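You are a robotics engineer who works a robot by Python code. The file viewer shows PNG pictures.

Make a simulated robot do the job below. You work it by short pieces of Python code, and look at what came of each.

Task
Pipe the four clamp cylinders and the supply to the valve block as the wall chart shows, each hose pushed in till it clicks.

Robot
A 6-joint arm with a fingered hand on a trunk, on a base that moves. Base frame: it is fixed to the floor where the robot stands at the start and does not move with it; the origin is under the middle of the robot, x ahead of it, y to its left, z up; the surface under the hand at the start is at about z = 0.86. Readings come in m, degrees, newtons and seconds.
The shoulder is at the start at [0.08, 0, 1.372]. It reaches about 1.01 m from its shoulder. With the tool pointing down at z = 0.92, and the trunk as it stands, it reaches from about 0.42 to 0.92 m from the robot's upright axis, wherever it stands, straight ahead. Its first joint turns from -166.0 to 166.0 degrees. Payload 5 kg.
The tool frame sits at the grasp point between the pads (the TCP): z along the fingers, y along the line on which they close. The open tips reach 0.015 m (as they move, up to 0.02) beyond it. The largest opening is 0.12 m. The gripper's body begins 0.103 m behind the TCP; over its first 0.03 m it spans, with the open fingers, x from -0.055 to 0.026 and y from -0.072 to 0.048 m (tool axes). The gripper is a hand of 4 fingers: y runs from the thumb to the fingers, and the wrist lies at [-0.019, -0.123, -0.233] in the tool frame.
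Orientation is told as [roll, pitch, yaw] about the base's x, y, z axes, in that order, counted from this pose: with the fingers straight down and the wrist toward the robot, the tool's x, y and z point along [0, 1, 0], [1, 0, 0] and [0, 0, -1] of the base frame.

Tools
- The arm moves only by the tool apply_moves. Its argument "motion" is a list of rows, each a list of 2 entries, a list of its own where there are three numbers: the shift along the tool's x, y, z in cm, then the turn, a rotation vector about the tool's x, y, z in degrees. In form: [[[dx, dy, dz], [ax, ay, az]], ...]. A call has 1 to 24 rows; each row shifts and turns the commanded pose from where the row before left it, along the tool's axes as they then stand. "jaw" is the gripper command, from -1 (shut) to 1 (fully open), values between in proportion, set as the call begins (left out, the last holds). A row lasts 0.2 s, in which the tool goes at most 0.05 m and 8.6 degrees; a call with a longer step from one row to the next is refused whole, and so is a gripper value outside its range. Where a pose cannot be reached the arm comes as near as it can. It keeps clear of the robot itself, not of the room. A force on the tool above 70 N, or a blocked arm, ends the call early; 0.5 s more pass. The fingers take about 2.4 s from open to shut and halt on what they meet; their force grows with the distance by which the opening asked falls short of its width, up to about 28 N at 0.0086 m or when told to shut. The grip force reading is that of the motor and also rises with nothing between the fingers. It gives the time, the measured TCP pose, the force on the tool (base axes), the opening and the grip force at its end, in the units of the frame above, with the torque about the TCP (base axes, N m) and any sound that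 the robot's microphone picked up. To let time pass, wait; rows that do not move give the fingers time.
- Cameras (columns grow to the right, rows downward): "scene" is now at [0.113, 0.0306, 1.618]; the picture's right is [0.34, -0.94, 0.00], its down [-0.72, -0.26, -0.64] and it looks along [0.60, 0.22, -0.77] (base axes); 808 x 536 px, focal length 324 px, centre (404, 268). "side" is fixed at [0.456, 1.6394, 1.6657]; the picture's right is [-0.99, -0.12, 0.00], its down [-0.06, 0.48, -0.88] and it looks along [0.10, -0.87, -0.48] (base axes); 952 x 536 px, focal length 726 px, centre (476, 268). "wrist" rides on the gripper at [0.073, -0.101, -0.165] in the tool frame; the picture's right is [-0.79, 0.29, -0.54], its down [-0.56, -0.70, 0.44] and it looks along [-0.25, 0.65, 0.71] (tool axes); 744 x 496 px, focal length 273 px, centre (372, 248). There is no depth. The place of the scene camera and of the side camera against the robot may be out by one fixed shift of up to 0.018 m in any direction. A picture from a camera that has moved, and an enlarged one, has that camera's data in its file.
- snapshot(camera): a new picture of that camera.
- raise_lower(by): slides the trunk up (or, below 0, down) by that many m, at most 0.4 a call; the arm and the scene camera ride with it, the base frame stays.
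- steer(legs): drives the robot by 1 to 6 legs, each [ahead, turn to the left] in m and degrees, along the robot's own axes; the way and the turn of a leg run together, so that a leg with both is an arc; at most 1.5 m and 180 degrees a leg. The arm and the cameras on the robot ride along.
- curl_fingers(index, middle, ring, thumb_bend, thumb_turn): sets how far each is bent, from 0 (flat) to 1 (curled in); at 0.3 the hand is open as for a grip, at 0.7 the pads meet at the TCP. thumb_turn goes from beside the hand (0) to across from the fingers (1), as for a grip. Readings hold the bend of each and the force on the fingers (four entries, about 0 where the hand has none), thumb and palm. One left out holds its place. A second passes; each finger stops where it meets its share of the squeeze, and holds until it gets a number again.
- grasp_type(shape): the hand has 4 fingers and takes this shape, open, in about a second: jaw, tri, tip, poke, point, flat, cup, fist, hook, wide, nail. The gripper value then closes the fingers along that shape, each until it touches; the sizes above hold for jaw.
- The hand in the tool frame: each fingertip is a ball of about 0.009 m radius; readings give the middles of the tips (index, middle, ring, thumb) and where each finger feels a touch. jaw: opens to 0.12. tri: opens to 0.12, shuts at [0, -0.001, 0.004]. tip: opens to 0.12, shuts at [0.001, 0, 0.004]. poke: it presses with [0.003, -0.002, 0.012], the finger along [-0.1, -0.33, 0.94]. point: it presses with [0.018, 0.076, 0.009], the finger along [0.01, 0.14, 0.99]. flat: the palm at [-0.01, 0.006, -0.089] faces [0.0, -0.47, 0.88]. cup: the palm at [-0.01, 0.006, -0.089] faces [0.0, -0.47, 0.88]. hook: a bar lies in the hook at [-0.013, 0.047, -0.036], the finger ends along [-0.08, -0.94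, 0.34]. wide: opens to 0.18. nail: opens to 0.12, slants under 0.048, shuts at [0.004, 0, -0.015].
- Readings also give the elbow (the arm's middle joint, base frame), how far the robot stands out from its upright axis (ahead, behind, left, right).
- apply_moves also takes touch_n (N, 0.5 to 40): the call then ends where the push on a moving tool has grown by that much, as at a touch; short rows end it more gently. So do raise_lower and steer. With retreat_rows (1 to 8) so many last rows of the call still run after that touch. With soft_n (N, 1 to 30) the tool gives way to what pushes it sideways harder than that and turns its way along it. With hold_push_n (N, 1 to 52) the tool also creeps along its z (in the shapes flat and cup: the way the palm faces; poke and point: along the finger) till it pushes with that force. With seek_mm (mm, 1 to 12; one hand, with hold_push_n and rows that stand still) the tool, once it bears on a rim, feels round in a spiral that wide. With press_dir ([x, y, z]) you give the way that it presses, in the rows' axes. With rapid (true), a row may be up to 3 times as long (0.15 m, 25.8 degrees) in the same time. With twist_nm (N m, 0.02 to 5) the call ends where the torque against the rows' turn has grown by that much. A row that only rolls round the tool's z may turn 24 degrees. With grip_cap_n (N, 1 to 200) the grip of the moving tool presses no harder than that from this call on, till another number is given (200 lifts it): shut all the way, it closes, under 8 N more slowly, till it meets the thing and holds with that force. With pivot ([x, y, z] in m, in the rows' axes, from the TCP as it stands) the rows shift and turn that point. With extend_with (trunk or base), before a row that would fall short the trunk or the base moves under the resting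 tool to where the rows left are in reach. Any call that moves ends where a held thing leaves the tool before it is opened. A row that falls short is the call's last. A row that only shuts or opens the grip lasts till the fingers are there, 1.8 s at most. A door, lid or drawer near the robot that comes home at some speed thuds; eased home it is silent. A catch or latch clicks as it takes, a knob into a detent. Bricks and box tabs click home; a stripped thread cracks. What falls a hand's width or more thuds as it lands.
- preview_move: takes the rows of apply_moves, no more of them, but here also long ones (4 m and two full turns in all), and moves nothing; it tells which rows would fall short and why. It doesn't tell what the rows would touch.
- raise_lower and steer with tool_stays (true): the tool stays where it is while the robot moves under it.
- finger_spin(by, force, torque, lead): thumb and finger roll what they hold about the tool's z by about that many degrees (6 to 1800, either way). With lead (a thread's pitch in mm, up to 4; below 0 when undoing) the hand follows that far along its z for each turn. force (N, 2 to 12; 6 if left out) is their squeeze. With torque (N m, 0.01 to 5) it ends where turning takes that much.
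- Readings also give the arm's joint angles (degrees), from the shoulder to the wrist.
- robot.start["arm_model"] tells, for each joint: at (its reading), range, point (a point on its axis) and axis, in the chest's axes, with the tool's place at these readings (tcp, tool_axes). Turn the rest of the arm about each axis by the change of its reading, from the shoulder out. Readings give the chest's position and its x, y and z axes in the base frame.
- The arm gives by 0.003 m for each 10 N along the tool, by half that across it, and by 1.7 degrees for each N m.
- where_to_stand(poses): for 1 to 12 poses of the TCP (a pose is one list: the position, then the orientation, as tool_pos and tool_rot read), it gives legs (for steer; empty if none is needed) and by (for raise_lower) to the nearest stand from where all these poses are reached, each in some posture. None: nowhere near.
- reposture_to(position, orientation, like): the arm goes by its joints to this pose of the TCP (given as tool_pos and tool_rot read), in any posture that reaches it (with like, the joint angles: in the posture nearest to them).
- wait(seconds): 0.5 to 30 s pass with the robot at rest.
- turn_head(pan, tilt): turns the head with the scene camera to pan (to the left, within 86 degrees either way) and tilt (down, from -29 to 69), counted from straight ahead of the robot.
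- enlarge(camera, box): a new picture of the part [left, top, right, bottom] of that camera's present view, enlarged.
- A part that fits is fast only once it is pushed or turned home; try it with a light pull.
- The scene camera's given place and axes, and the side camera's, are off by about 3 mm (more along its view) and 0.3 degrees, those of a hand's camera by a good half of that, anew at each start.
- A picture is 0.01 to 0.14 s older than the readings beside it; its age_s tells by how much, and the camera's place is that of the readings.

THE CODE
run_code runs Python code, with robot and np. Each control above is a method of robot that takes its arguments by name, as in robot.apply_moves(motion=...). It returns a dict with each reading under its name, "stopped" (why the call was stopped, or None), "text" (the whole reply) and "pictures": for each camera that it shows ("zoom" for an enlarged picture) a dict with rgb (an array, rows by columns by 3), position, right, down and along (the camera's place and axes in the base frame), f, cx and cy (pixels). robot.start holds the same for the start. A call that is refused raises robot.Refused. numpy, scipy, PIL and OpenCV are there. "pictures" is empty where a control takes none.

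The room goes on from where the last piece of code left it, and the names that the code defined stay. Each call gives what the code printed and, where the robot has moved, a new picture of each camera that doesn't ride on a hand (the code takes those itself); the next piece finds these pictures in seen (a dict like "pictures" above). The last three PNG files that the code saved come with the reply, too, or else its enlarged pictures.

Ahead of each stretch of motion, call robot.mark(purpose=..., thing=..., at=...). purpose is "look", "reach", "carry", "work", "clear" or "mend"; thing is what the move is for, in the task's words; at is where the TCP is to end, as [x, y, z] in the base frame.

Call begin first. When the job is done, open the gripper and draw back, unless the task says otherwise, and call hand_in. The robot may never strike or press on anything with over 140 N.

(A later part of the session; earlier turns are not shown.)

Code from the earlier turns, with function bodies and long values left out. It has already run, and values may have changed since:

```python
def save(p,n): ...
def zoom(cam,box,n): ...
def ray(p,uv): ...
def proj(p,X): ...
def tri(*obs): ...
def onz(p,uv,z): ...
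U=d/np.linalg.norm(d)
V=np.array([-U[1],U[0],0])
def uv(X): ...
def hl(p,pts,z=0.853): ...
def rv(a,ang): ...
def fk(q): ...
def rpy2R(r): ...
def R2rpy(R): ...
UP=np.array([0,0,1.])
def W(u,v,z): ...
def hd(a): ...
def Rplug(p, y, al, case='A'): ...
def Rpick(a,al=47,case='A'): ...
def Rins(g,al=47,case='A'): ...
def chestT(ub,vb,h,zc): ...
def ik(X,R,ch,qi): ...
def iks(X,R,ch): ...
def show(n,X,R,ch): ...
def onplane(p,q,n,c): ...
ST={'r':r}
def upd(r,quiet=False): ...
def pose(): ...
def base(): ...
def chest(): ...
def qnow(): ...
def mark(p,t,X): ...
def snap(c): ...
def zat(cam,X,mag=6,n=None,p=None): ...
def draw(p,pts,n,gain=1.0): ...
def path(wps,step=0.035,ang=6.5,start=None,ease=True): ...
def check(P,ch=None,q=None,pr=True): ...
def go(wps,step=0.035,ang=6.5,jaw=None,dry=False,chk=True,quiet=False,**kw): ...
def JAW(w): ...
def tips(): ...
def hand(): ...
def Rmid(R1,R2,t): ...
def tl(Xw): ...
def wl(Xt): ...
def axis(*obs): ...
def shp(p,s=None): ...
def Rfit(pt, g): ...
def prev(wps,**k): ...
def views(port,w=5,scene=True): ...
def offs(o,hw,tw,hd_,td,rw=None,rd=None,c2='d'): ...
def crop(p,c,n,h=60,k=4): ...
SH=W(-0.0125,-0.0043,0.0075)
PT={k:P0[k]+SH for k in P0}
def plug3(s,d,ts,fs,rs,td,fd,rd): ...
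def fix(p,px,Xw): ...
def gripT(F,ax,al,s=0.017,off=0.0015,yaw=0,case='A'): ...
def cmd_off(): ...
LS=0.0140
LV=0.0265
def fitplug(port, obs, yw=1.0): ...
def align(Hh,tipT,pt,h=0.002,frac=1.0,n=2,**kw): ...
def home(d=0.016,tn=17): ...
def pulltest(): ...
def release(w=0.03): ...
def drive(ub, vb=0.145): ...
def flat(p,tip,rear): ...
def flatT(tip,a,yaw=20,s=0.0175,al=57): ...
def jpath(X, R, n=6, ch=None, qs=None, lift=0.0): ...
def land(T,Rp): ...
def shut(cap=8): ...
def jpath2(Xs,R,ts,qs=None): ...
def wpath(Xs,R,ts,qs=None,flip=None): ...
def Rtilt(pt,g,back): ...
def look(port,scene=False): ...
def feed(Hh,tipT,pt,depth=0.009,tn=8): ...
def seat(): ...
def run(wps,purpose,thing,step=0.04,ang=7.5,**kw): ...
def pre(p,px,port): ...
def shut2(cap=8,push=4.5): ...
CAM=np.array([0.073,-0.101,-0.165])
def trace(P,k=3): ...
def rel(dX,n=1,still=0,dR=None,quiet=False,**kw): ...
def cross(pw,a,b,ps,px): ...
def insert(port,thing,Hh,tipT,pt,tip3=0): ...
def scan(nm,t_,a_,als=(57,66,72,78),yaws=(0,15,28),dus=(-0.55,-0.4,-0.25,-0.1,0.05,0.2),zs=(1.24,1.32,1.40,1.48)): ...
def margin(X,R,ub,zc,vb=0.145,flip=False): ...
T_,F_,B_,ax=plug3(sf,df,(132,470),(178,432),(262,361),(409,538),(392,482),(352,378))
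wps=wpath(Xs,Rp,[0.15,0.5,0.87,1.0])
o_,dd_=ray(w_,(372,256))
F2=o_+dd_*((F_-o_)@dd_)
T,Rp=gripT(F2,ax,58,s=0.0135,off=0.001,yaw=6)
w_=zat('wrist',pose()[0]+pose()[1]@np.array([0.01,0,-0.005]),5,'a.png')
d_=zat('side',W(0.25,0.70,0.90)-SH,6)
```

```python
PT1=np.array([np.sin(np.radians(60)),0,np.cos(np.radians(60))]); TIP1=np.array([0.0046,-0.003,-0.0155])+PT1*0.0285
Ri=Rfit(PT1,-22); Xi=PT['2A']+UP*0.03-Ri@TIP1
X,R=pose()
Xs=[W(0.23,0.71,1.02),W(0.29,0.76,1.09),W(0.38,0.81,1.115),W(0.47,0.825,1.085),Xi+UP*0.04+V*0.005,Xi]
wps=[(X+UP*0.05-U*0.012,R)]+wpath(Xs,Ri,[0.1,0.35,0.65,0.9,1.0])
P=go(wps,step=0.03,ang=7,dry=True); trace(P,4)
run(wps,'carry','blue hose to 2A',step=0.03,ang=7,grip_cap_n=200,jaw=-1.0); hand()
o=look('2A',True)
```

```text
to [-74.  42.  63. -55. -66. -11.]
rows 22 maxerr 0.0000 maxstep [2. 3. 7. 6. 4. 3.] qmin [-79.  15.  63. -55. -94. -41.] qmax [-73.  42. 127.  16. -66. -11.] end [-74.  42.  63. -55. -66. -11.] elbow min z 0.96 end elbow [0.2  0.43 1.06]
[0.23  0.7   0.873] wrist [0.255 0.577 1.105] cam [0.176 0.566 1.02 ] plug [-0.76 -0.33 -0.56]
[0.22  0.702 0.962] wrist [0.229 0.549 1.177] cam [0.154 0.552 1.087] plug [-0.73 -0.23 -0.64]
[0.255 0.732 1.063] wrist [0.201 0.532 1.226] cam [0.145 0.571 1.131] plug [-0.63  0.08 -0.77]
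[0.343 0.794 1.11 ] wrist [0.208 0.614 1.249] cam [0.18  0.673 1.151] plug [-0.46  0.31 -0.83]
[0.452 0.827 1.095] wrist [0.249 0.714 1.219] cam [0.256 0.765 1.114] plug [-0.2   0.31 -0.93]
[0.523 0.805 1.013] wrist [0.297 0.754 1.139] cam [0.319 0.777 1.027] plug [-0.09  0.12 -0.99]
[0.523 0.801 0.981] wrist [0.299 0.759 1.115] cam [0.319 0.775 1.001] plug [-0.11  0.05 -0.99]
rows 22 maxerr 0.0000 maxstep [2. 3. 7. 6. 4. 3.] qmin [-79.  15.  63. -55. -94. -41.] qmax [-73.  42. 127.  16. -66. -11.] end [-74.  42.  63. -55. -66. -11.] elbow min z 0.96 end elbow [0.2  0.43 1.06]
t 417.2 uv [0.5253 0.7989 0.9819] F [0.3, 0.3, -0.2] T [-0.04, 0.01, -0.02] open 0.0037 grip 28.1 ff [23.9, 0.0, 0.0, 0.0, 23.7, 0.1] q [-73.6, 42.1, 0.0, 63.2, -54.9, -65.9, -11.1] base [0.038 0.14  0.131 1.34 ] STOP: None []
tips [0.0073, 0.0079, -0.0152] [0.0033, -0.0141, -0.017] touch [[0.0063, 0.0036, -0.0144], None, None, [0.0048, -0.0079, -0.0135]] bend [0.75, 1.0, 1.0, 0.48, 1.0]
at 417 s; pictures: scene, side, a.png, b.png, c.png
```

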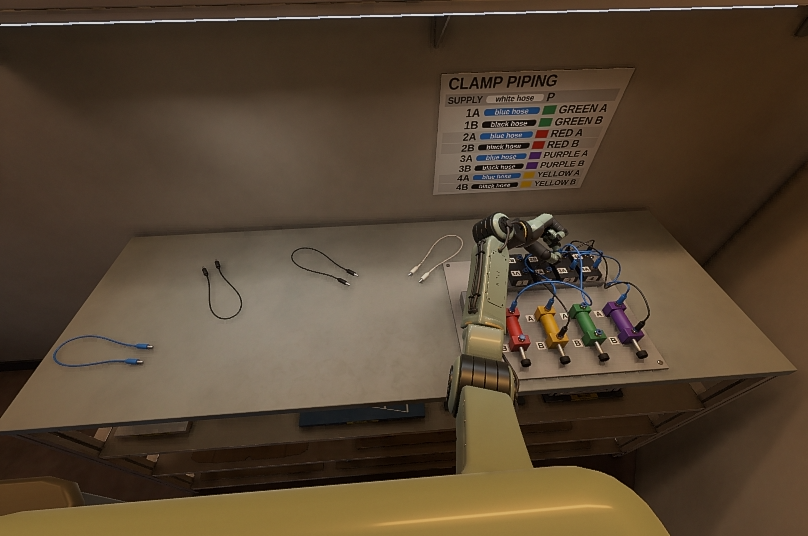

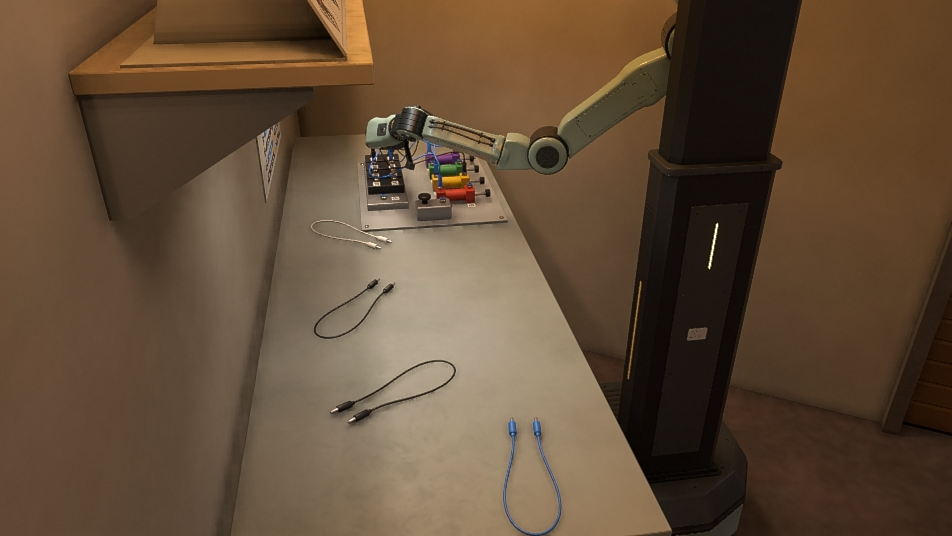

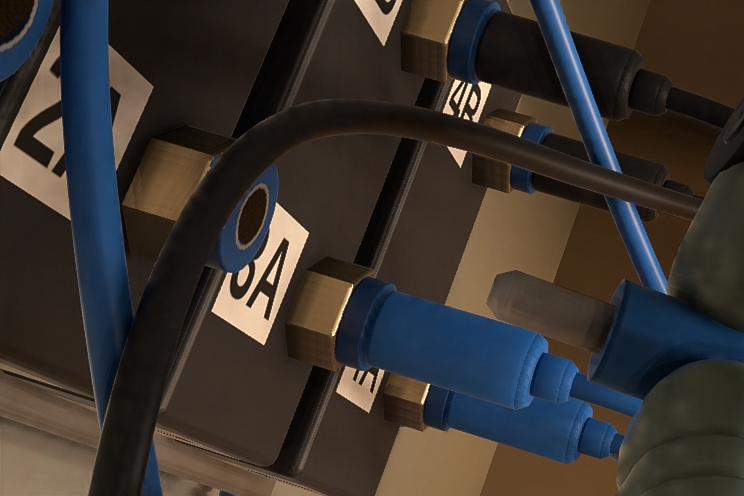

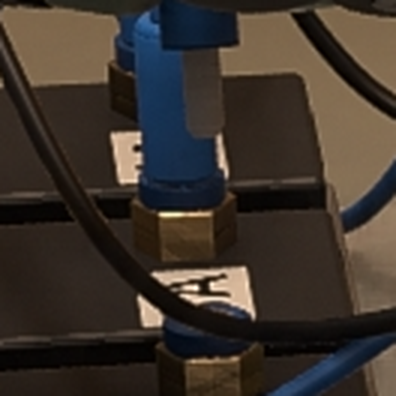

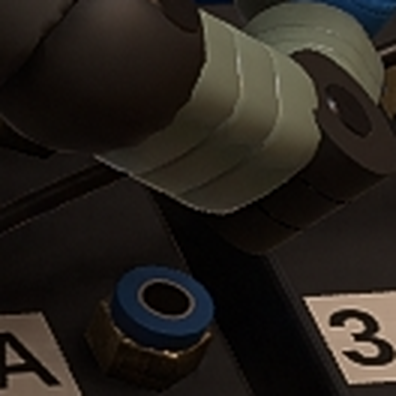

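```python
Hh,tipT,pt=fitplug('2A',[(o['w'],0,(252,216),{0:(489,292),LS:(606,330)}),(o['d'],1,(208,316),{0:(204,135),LS:(200,42)})])
align(Hh,tipT,pt,0.004,1.0,4); hand(); print('cam',uv(pose()[0]+pose()[1]@CAM))
o=look('2A',True)
```

```text
tipT [ 0.0312 -0.0038 -0.0043] alpha 67.9 skew -2.8 sd [0.4 0.8 1.4 4.2 2.2] chi 1.8 grip from front 0.0144 off 0.0013
hole [0.5075 0.8037 0.9263] map diff [-0.     -0.0005 -0.0002] hole-tip [ 0.0016  0.001  -0.0308] axis [-0.1458  0.0095 -0.9893]
t 418.5 uv [0.5212 0.7982 0.9571] F [0.8, 0.5, 0.7] T [0.0, -0.01, 0.0] open 0.0037 grip 28.4 ff [24.1, 0.0, 0.0, 0.0, 23.8, 0.0] q [-75.4, 40.4, 0.0, 56.6, -67.6, -61.1, -1.4] base [0.038 0.14  0.131 1.34 ] STOP: None []
tips [0.0073, 0.0079, -0.0152] [0.0048, -0.0144, -0.0164] touch [[0.0061, 0.0034, -0.0136], None, None, [0.0046, -0.0084, -0.0138]] bend [0.75, 1.0, 1.0, 0.48, 1.0]
cam [0.3163 0.7724 0.9469]
at 418 s; pictures: scene, side, a.png, b.png, c.png
```

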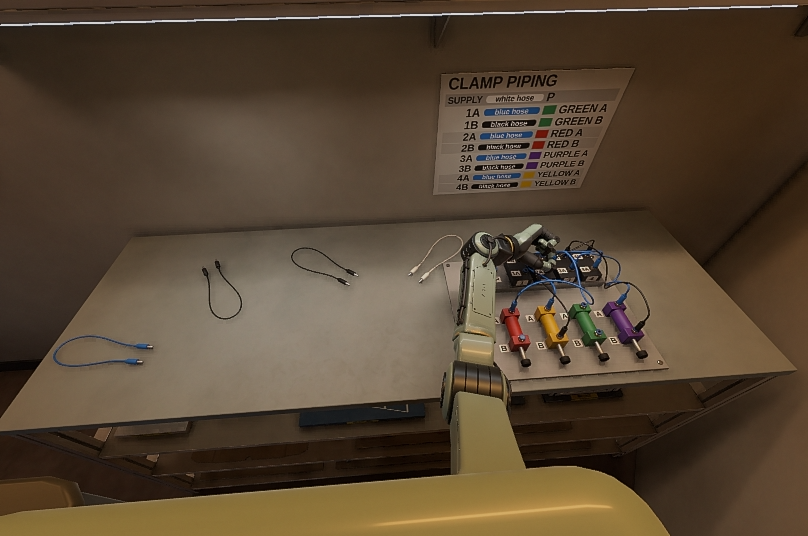

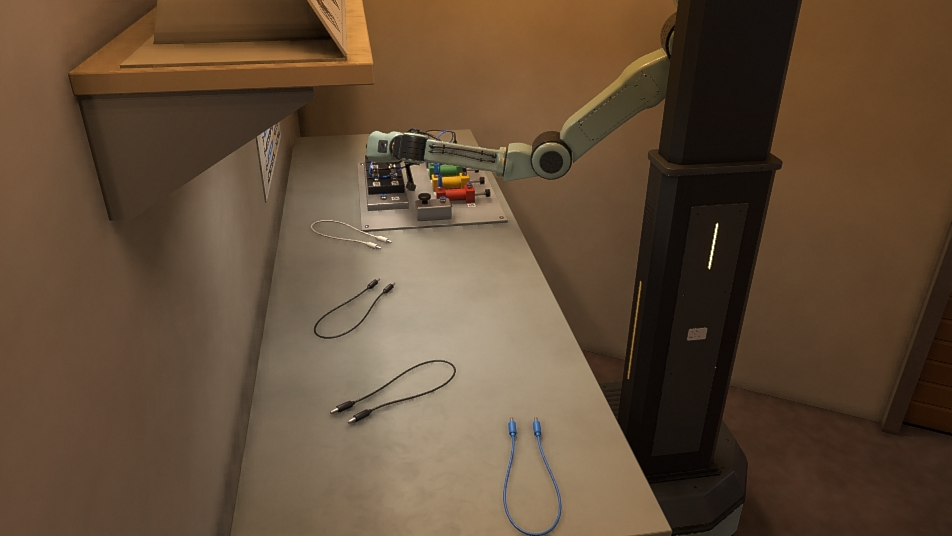

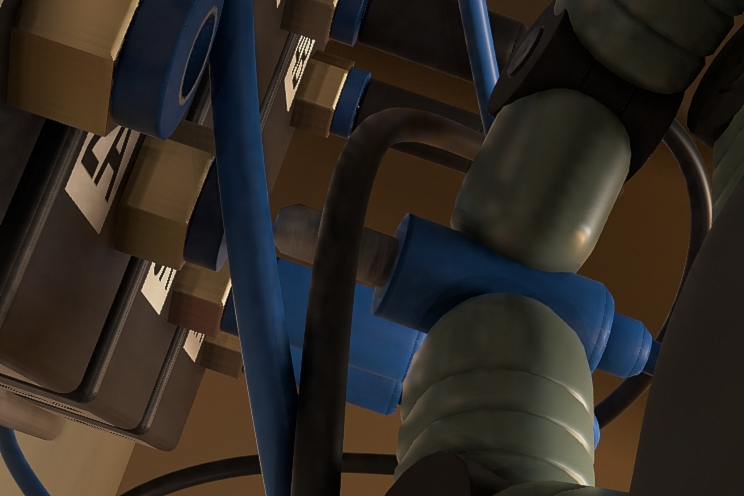

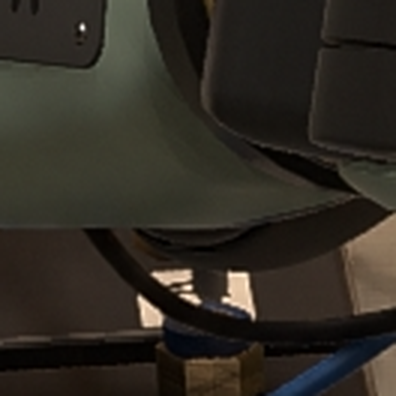

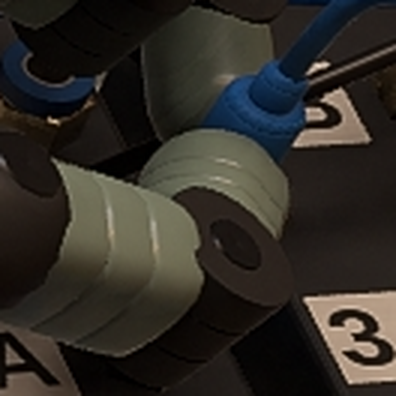

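```python
Hh,tipT,pt=fitplug('2A',[(o['w'],0,(236,220),{0:(274,228),LS:(392,266),LS+LV+0.005:(645,352)}),(o['d'],1,(208,316),{0:(211,297)})])
d_=zat('side',W(0.30,0.755,0.94)-SH,6,'a.png')
```

```text
tipT [ 0.0318 -0.0053 -0.0083] alpha 76.0 skew -7.6 sd [0.3 0.7 1.1 1.6 0.9] chi 2.1 grip from front 0.0129 off 0.0018
hole [0.5077 0.8023 0.9255] map diff [ 0.0002 -0.0019 -0.001 ] hole-tip [ 0.0063  0.0004 -0.005 ] axis [-0.1626 -0.0259 -0.9863]
at 418 s; pictures: a.png
```

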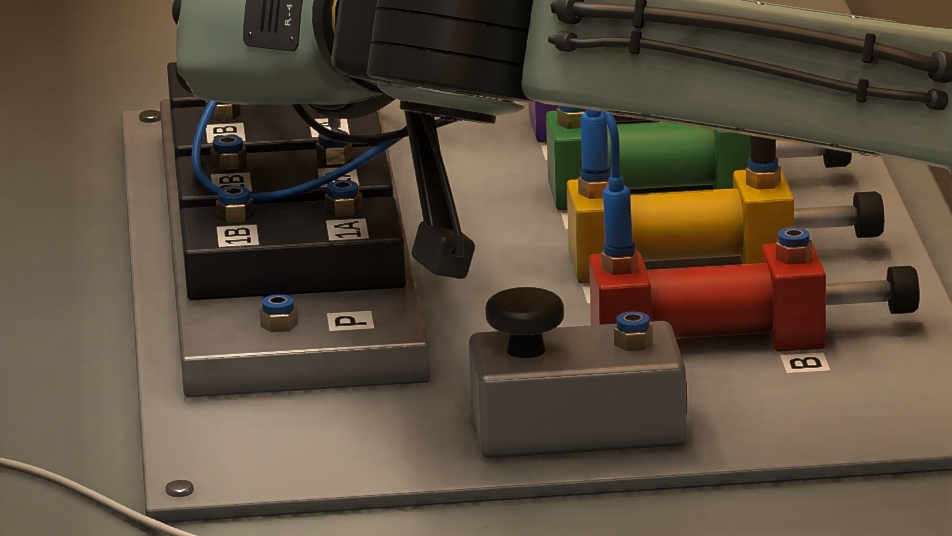

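```python
H0=W(0.5075,0.8037,0.9263)
_,tipT,pt=fitplug(None,[(o['w'],0,None,{0:(274,228),LS:(392,266),LS+LV+0.005:(645,352)}),(fix(o['d'],(208,316),H0),0,None,{0:(211,297)}),(fix(o['s'],(166,298),H0),0,None,{LS+LV+0.005:(285,78),LS+LV:(268,101)})])
X,R=pose(); print('hole-tip',uv(H0-X-R@tipT),'axis',uv(R@pt),'hole px',proj(o['w'],H0))
```

```text
tipT [ 0.0309 -0.0029 -0.0048] alpha 70.8 skew -4.4 sd [0.2 0.3 0.6 0.8 0.4] chi 4.5 grip from front 0.0130 off 0.0033
hole-tip [ 0.0018  0.0009 -0.0039] axis [-0.0589 -0.0068 -0.9982] hole px [246.4073 210.862 ]
at 418 s; pictures: none, as the robot has not moved
```

```python
Hh=H0-V*0.0004
ok=insert('2A','blue hose into 2A',Hh,tipT,pt)
o=look('2A',True)
```

```text
t 420.9 uv [0.522  0.8016 0.9446] F [1.0, -2.9, 3.8] T [-0.02, -0.02, 0.0] open 0.0021 grip 28.1 ff [27.0, 0.0, 0.1, 0.1, 27.3, 0.0] q [-75.4, 40.9, 0.0, 53.4, -69.1, -60.1, 1.6] base [0.038 0.14  0.131 1.34 ] STOP: None []
tips [0.0048, 0.0071, -0.0146] [0.0005, -0.0139, -0.0171] touch [[0.0036, 0.0028, -0.0129], None, None, [0.0036, -0.0075, -0.0127]] bend [0.75, 1.0, 1.0, 0.48, 1.0]
depth 0.0086
t 422.6 uv [0.5208 0.8007 0.9392] F [0.0, -0.1, 17.8] T [0.2, -0.05, -0.01] open 0.0026 grip 28.2 ff [27.8, 0.1, 0.0, 0.1, 28.5, 0.1] q [-75.4, 41.1, 0.0, 51.7, -70.2, -59.3, 3.7] base [0.038 0.14  0.131 1.34 ] STOP: None []
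t 423.5 uv [0.5223 0.8017 0.9371] F [-1.6, -0.5, 22.2] T [0.25, -0.07, 0.03] open 0.0027 grip 28.1 ff [27.7, 0.0, 0.0, 0.1, 29.5, 0.1] q [-75.4, 41.2, 0.0, 51.1, -70.5, -59.1, 4.4] base [0.038 0.14  0.131 1.339] STOP: None []
tips [0.0049, 0.0091, -0.0153] [-0.0018, -0.0128, -0.0185] touch [[0.0038, 0.0028, -0.0121], None, None, [-0.0008, -0.0076, -0.0138]] bend [0.75, 1.0, 1.0, 0.48, 1.0]
NO SNAP
at 423 s; pictures: scene, side, a.png, b.png, c.png
```

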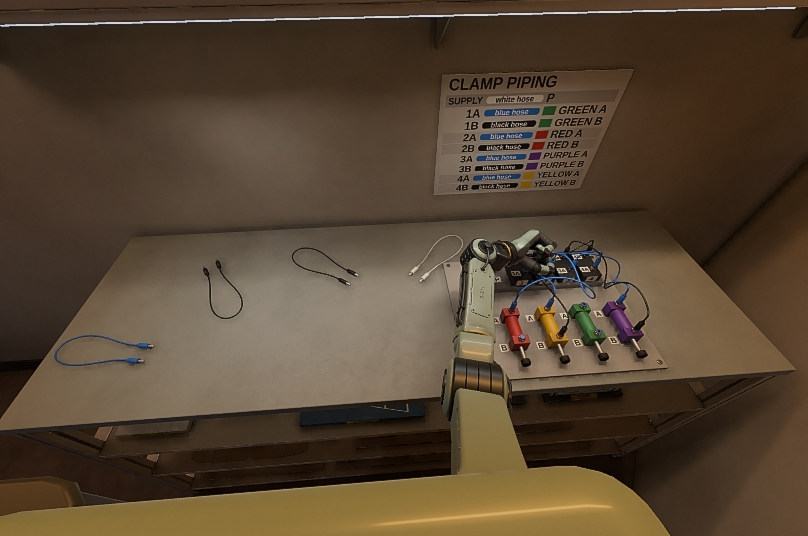

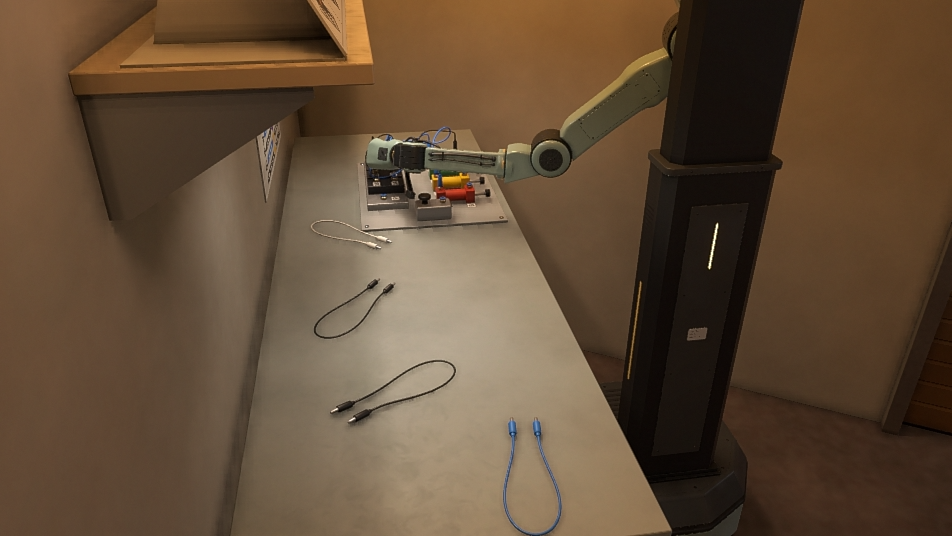

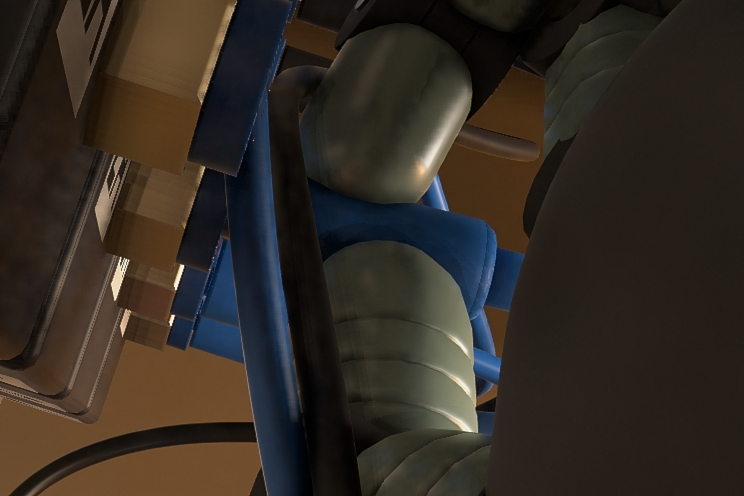

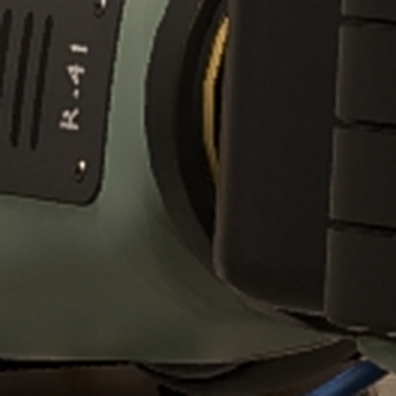

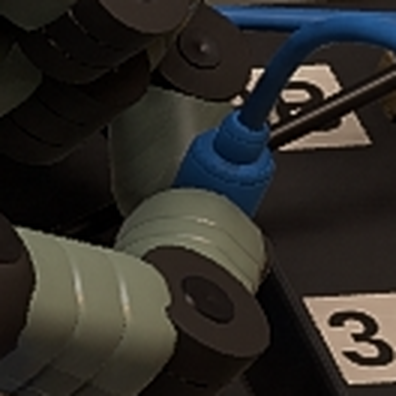

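```python
r=rel(-UP*0.005,4,touch_n=10); hand()
o=look('2A',True)
```

```text
t 424.7 uv [0.5207 0.7995 0.9338] F [-3.2, -1.2, 25.9] T [0.27, -0.13, 0.03] open 0.0027 grip 27.9 ff [26.8, 0.0, 0.0, 0.0, 31.6, 0.0] q [-75.4, 41.3, 0.0, 50.3, -70.9, -58.8, 5.2] base [0.038 0.14  0.131 1.339] STOP: None []
tips [0.0049, 0.0091, -0.0153] [-0.0038, -0.0132, -0.0178] touch [[0.0033, 0.0023, -0.012], None, None, [-0.0029, -0.0074, -0.0138]] bend [0.75, 1.0, 1.0, 0.48, 1.0]
at 425 s; pictures: scene, side, a.png, b.png, c.png
```

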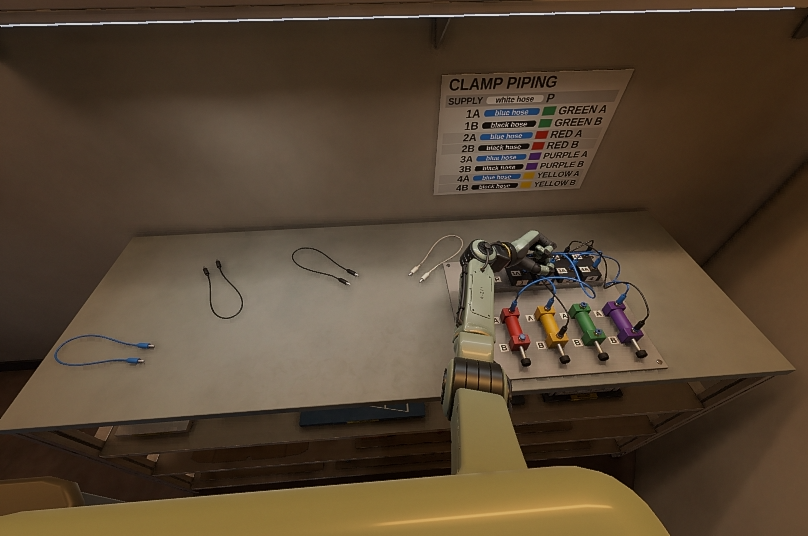

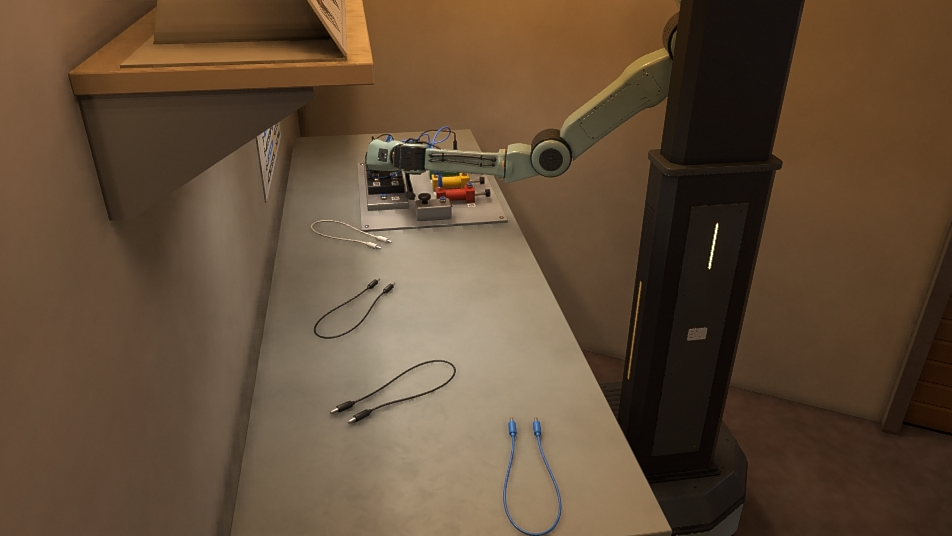

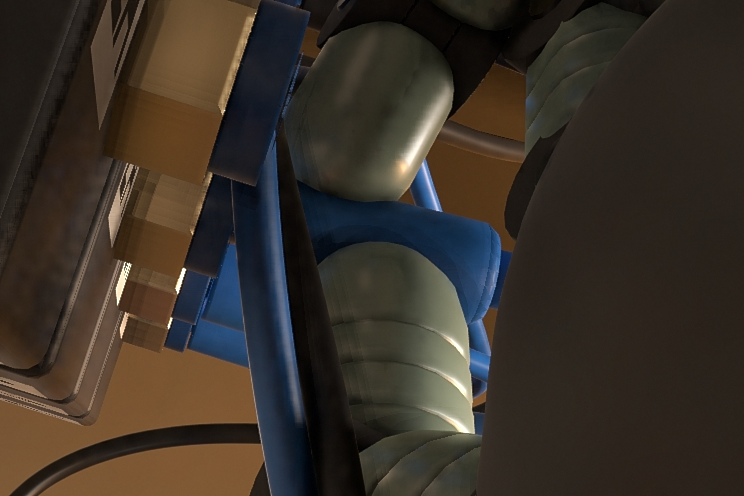

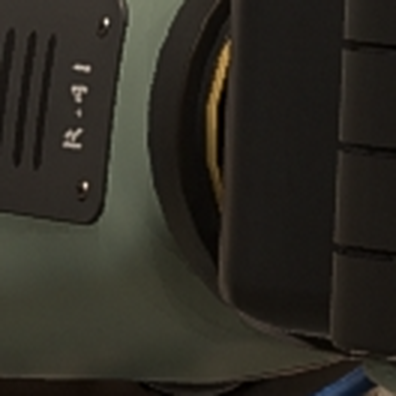

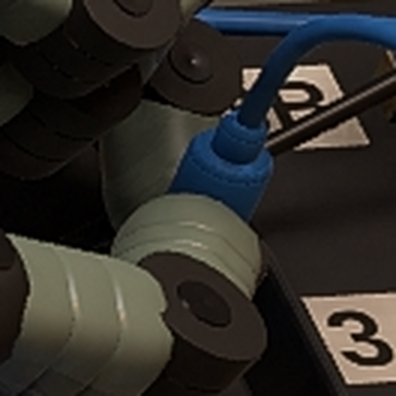

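```python
sf=fix(o['s'],(166,298),H0)
for gap in (0,0.0044):
    print(gap,'scene relief',proj(sf,H0+UP*(gap+0.0315)).round(),'rear',proj(sf,H0+UP*(gap+0.0265)).round(),'wrist rear',proj(o['w'],H0+UP*(gap+0.0265)).round(),'hole',proj(o['w'],H0).round())
Br,e=tri((o['w'],(484,270)),(sf,(228,158))); print(uv(Br-H0),e)
X,R=pose(); print([uv(t-H0) for t in tips()], ST['r'].get('touch'))
w_=zat('wrist',H0+UP*0.01,3,'a.png'); s_=zat('scene',H0+UP*0.02-SH,6,'b.png')
```

```text
0 scene relief [235. 159.] rear [224. 181.] wrist rear [461. 280.] hole [244. 212.]
0.0044 scene relief [245. 138.] rear [234. 161.] wrist rear [497. 292.] hole [244. 212.]
[0.0007 0.0022 0.029 ] [0.2, 0.2]
[array([0.0017, 0.0101, 0.0094]), array([-0.0059, -0.0114,  0.0169])] [[0.0033, 0.0023, -0.012], None, None, [-0.0029, -0.0074, -0.0138]]
at 425 s; pictures: a.png, b.png
```

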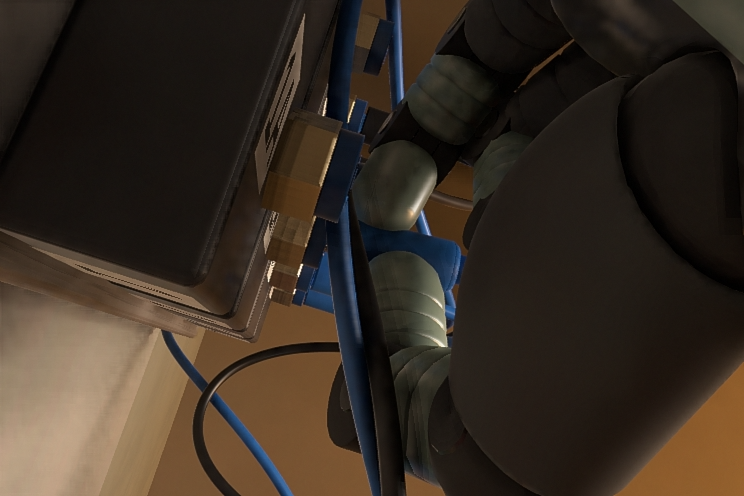

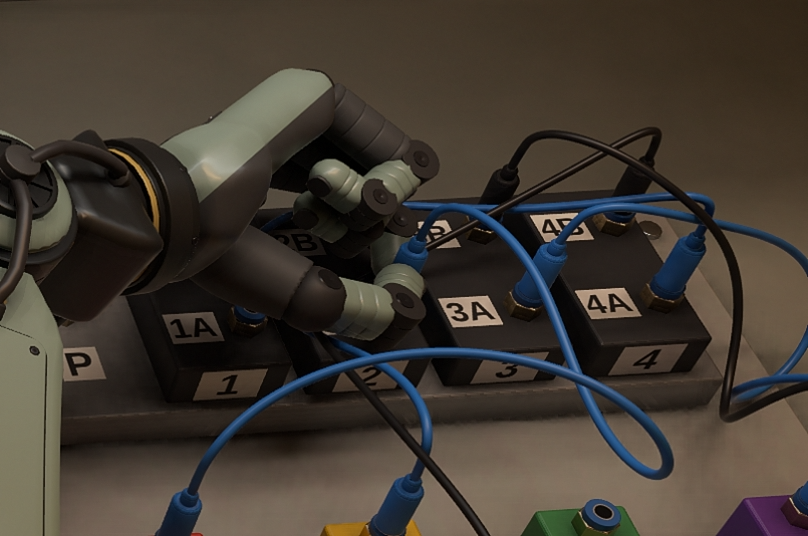

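```python
mark('mend','blue hose into 2A',pose()[0]+UP*0.006)
F=ST['r']['ft_force'][2]
rel(UP*F/1760*0.9,2,still=1); hand()
rel([0,0,0],1,still=1,jaw=JAW(0.018)); hand(); print([uv(t-H0) for t in tips()])
o=look('2A',True)
```

```text
t 425.4 uv [0.52   0.8013 0.9359] F [1.2, -0.2, 6.5] T [0.02, -0.07, 0.0] open 0.0029 grip 27.8 ff [29.3, 0.0, 0.0, 0.0, 30.0, 0.1] q [-75.4, 40.8, 0.0, 52.0, -69.9, -59.4, 3.4] base [0.038 0.14  0.131 1.34 ] STOP: None []
tips [0.0043, 0.0092, -0.0143] [-0.0032, -0.0121, -0.018] touch [[0.0046, 0.0028, -0.0109], None, None, [-0.0007, -0.0078, -0.0146]] bend [0.75, 1.0, 1.0, 0.48, 1.0]
t 427.8 uv [0.5206 0.8018 0.9358] F [-1.6, -0.9, -0.1] T [-0.02, 0.0, 0.0] open 0.0182 grip 0.1 ff [0.1, 0.0, 0.0, 0.0, 0.0, 0.0] q [-75.4, 40.7, 0.0, 52.3, -69.9, -59.5, 3.2] base [0.038 0.14  0.131 1.34 ] STOP: None []
tips [0.0042, 0.0181, -0.0142] [0.0027, -0.0195, -0.0155] touch None bend [0.73, 0.93, 0.95, 0.48, 1.0]
[array([0.006 , 0.0203, 0.012 ]), array([-0.0084, -0.0145,  0.0118])]
at 428 s; pictures: scene, side, a.png, b.png, c.png
```

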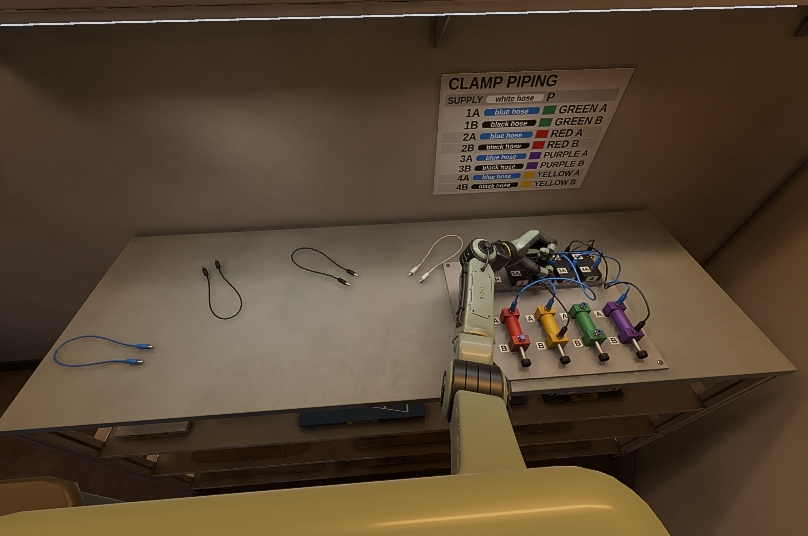

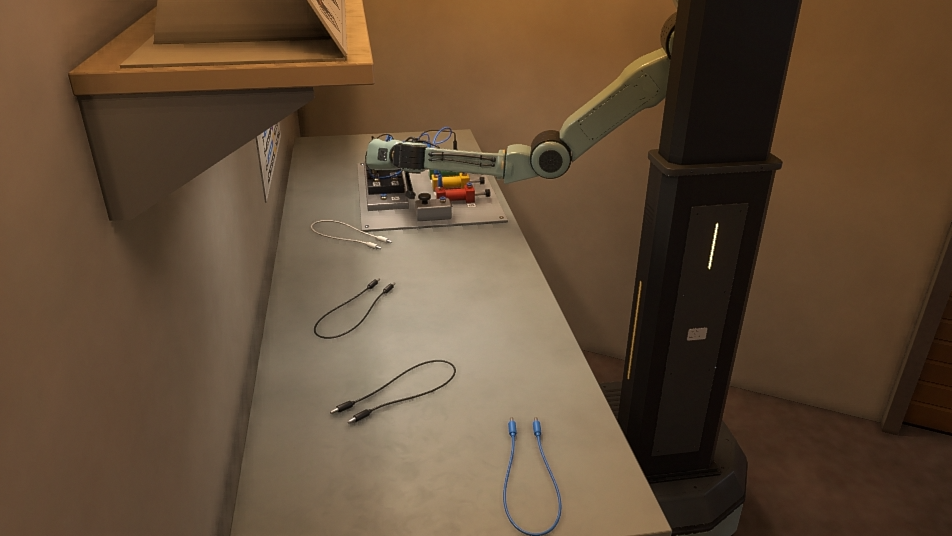

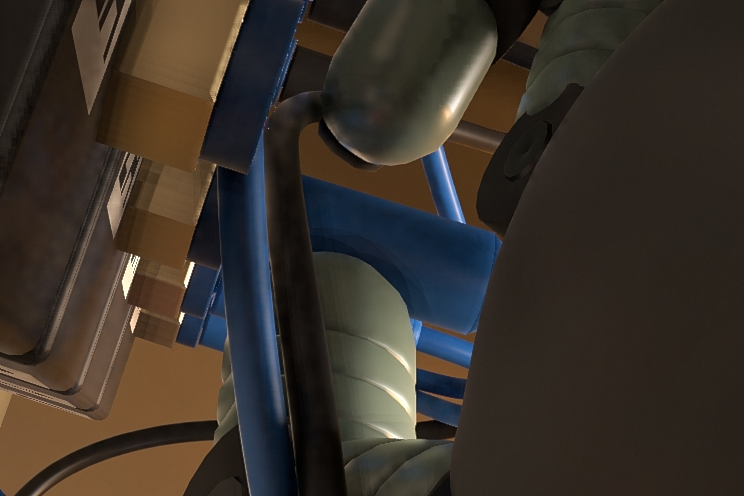

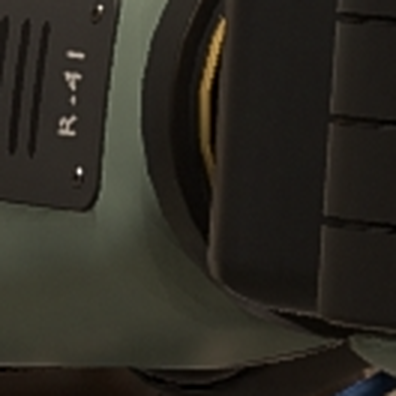

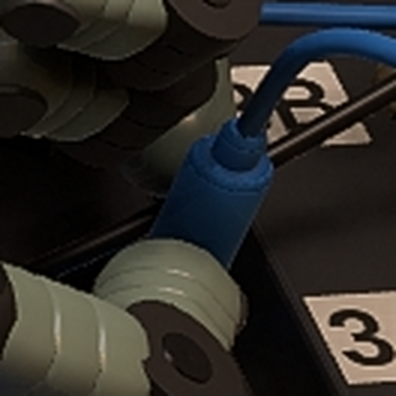

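```python
X,R=pose(); G=X+R@np.array([0.0035,-0.0025,-0.015]); want=H0+UP*0.0175
ax_=hd(-22)   # roll about the hand's heading so the thumb side goes down
Rr=rv(ax_,np.radians(4))@R; print('thumb side dz',(Rr@np.array([0,-1,0]))[2],(R@np.array([0,-1,0]))[2])
X2=want-Rr@np.array([0.0035,-0.0025,-0.015]); print(uv(X2-X),'cam',uv(X2+Rr@CAM))
rel(X2-X,2,dR=ax_*4,quiet=True)
rel([0,0,0],1,jaw=-1.0,grip_cap_n=200); hand(); print([uv(t-H0) for t in tips()])
mark('work','blue hose into 2A',pose()[0]-UP*0.004)
r=rel(-UP*0.014,6,touch_n=20); hand(); print([uv(t-H0) for t in tips()])
o=look('2A',True)
```

```text
thumb side dz -0.12533207393880705 -0.055821504993163795
[ 0.0021 -0.0012  0.0059] cam [0.3183 0.7747 0.9243]
t 430.4 uv [0.5235 0.7997 0.9369] F [-1.2, 2.6, -1.6] T [-0.05, 0.02, 0.07] open 0.0048 grip 27.6 ff [25.5, 0.1, 0.1, 0.0, 26.1, 0.0] q [-75.3, 39.3, 0.0, 54.0, -71.9, -58.3, 6.6] base [0.038 0.14  0.131 1.339] STOP: None []
tips [0.0052, 0.0102, -0.0157] [0.002, -0.0142, -0.0172] touch [[0.0034, 0.0044, -0.0136], None, None, [0.0024, -0.0079, -0.0151]] bend [0.75, 1.0, 1.0, 0.48, 1.0]
[array([0.0044, 0.0115, 0.0129]), array([-0.0049, -0.0114,  0.0136])]
t 432.1 uv [0.5234 0.8012 0.9337] F [-4.0, 2.8, 13.3] T [0.24, -0.06, 0.04] open 0.0047 grip 28.3 ff [24.1, 0.0, 0.0, 0.1, 28.2, 0.0] q [-75.3, 39.7, 0.0, 52.4, -72.8, -57.8, 8.5] base [0.038 0.14  0.131 1.34 ] STOP: None []
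tips [0.0052, 0.0102, -0.0157] [0.0003, -0.013, -0.0166] touch [[0.0038, 0.004, -0.0134], None, None, [0.001, -0.0068, -0.0149]] bend [0.75, 1.0, 1.0, 0.48, 1.0]
[array([0.0043, 0.0129, 0.0098]), array([-0.0035, -0.0094,  0.0118])]
at 432 s; pictures: scene, side, a.png, b.png, c.png
```

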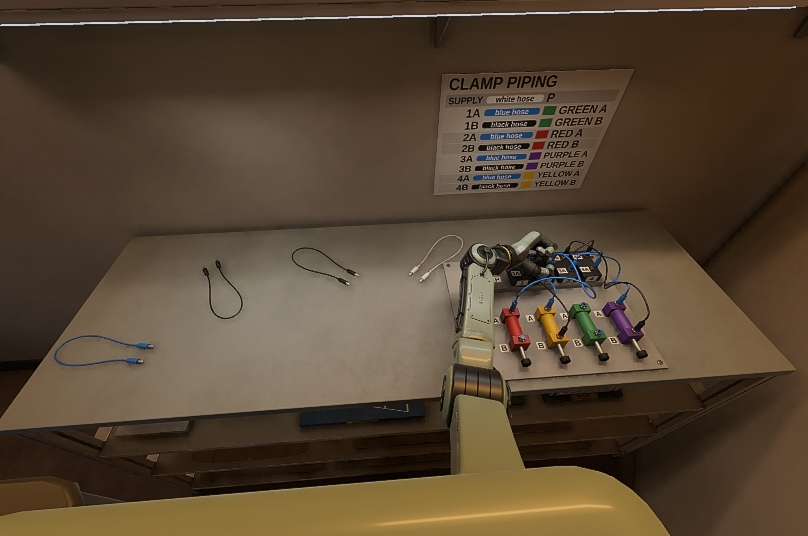

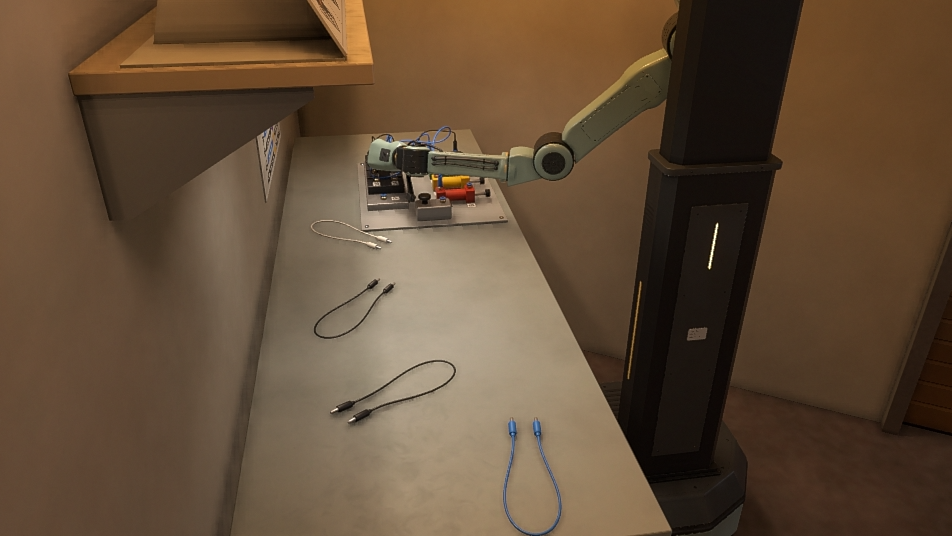

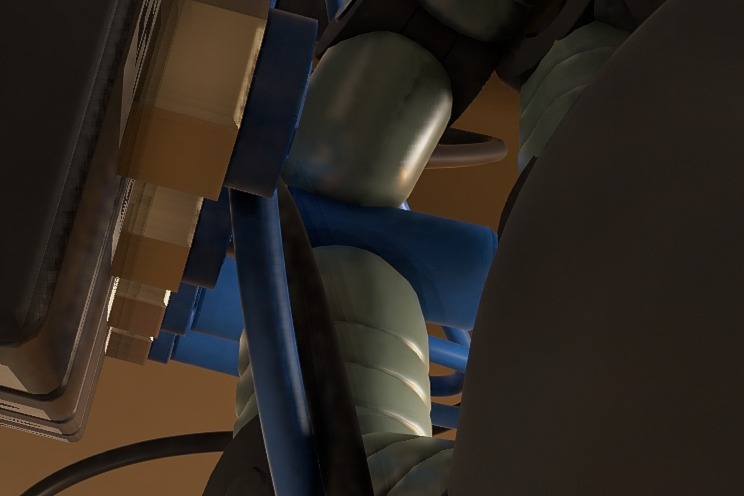

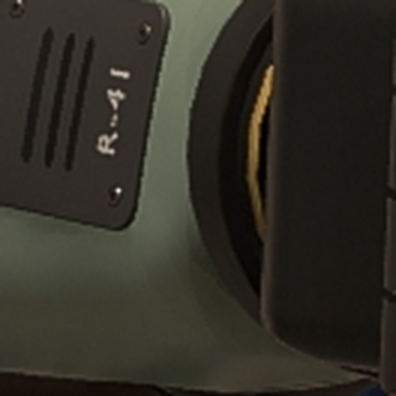

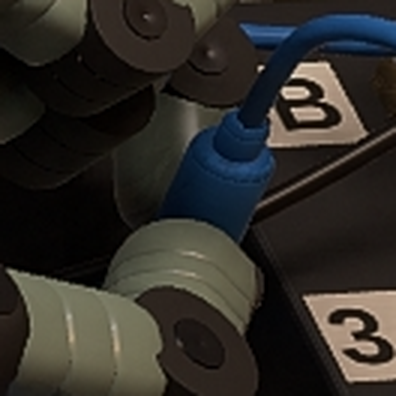

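```python
r=rel(-UP*0.009+W(-0.0015,-0.0015,0),5,touch_n=16); hand(); print([uv(t-H0) for t in tips()])
o=look('2A',True)
```

```text
t 433.4 uv [0.5216 0.8004 0.9308] F [-0.6, 2.2, 23.1] T [0.34, -0.11, 0.0] open 0.0047 grip 28.1 ff [22.4, 0.0, 0.0, 0.0, 27.1, 0.0] q [-75.3, 39.6, 0.0, 51.8, -73.5, -57.3, 9.8] base [0.038 0.14  0.131 1.339] STOP: None []
tips [0.0052, 0.0102, -0.0157] [-0.0015, -0.0133, -0.0183] touch [[0.0045, 0.0038, -0.0143], None, None, [-0.0015, -0.0064, -0.0143]] bend [0.75, 1.0, 1.0, 0.48, 1.0]
[array([0.0024, 0.012 , 0.0071]), array([-0.0063, -0.0106,  0.0111])]
at 433 s; pictures: scene, side, a.png, b.png, c.png
```

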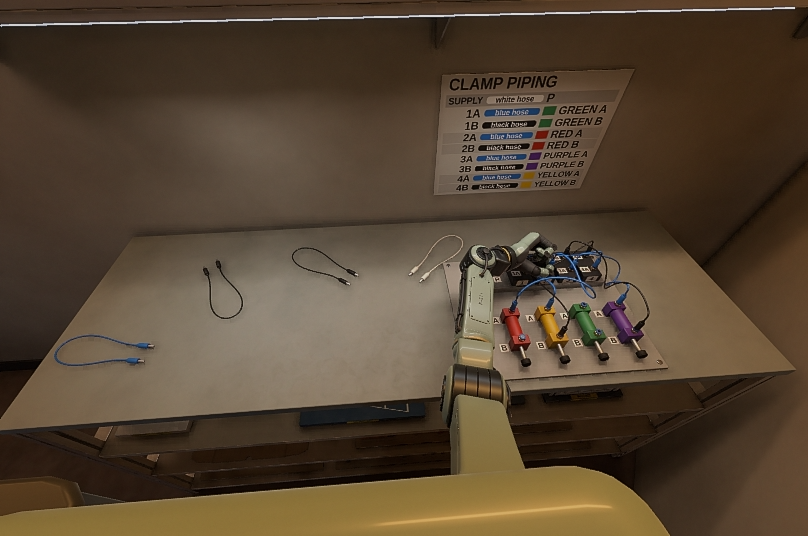

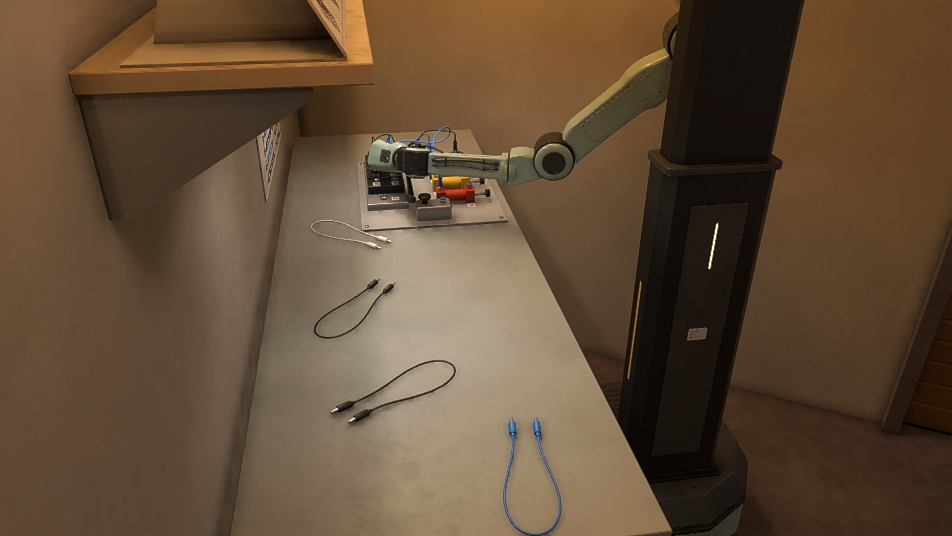

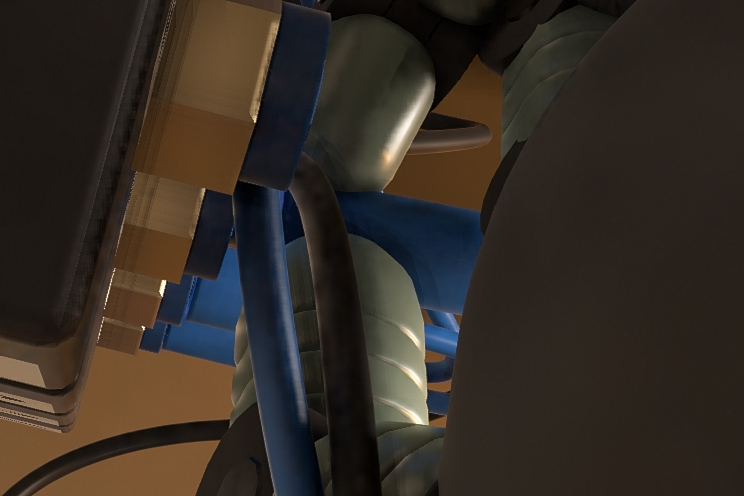

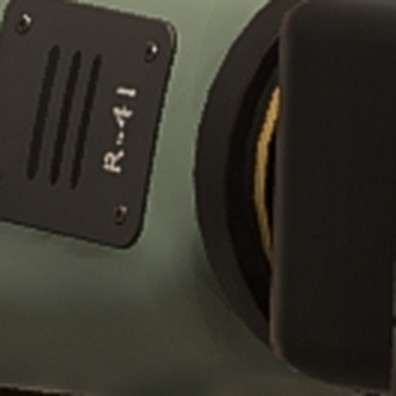

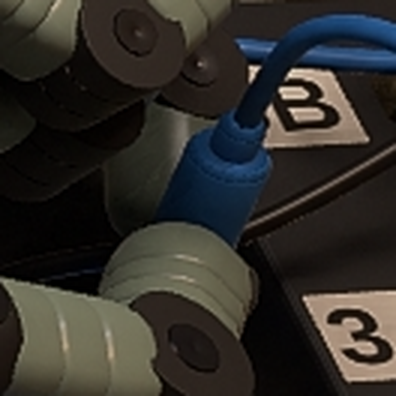

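```python
mark('mend','blue hose into 2A',pose()[0]+UP*0.03)
F=ST['r']['ft_force'][2]
rel(UP*0.017,2,still=1); 
rel([0,0,0],1,jaw=JAW(0.018),quiet=True)
X,R=pose(); print(ST['r']['opening'],ST['r']['ft_force'])
GC=np.array([0.0035,-0.002,-0.015]); want=H0+UP*0.040
Rr=rv(hd(-22),np.radians(-3))@R
rel(want-Rr@GC-X,3,dR=hd(-22)*-3); hand(); print([uv(t-H0) for t in tips()])
o=look('2A',True)
```

```text
t 434.1 uv [0.522  0.7991 0.9342] F [0.8, 1.8, 0.8] T [-0.02, -0.03, -0.01] open 0.0042 grip 28.0 ff [26.9, 0.0, 0.0, 0.0, 25.7, 0.0] q [-75.3, 39.2, 0.0, 53.7, -72.2, -58.1, 7.4] base [0.038 0.14  0.131 1.339] STOP: None []
0.0183 [-1.3, -0.1, 0.1]
t 437.5 uv [0.5223 0.7999 0.9634] F [-1.4, 0.1, -0.8] T [-0.03, 0.0, 0.01] open 0.0173 grip 0.1 ff [0.0, 0.0, 0.0, 0.0, 0.1, 0.1] q [-75.4, 40.3, 0.0, 57.3, -68.1, -61.0, -1.1] base [0.038 0.14  0.131 1.339] STOP: None []
tips [0.0039, 0.0191, -0.0147] [0.0021, -0.0192, -0.0159] touch None bend [0.72, 0.93, 0.95, 0.48, 1.0]
[array([0.0079, 0.0194, 0.0403]), array([-0.0068, -0.0161,  0.0399])]
at 437 s; pictures: scene, side, a.png, b.png, c.png
```

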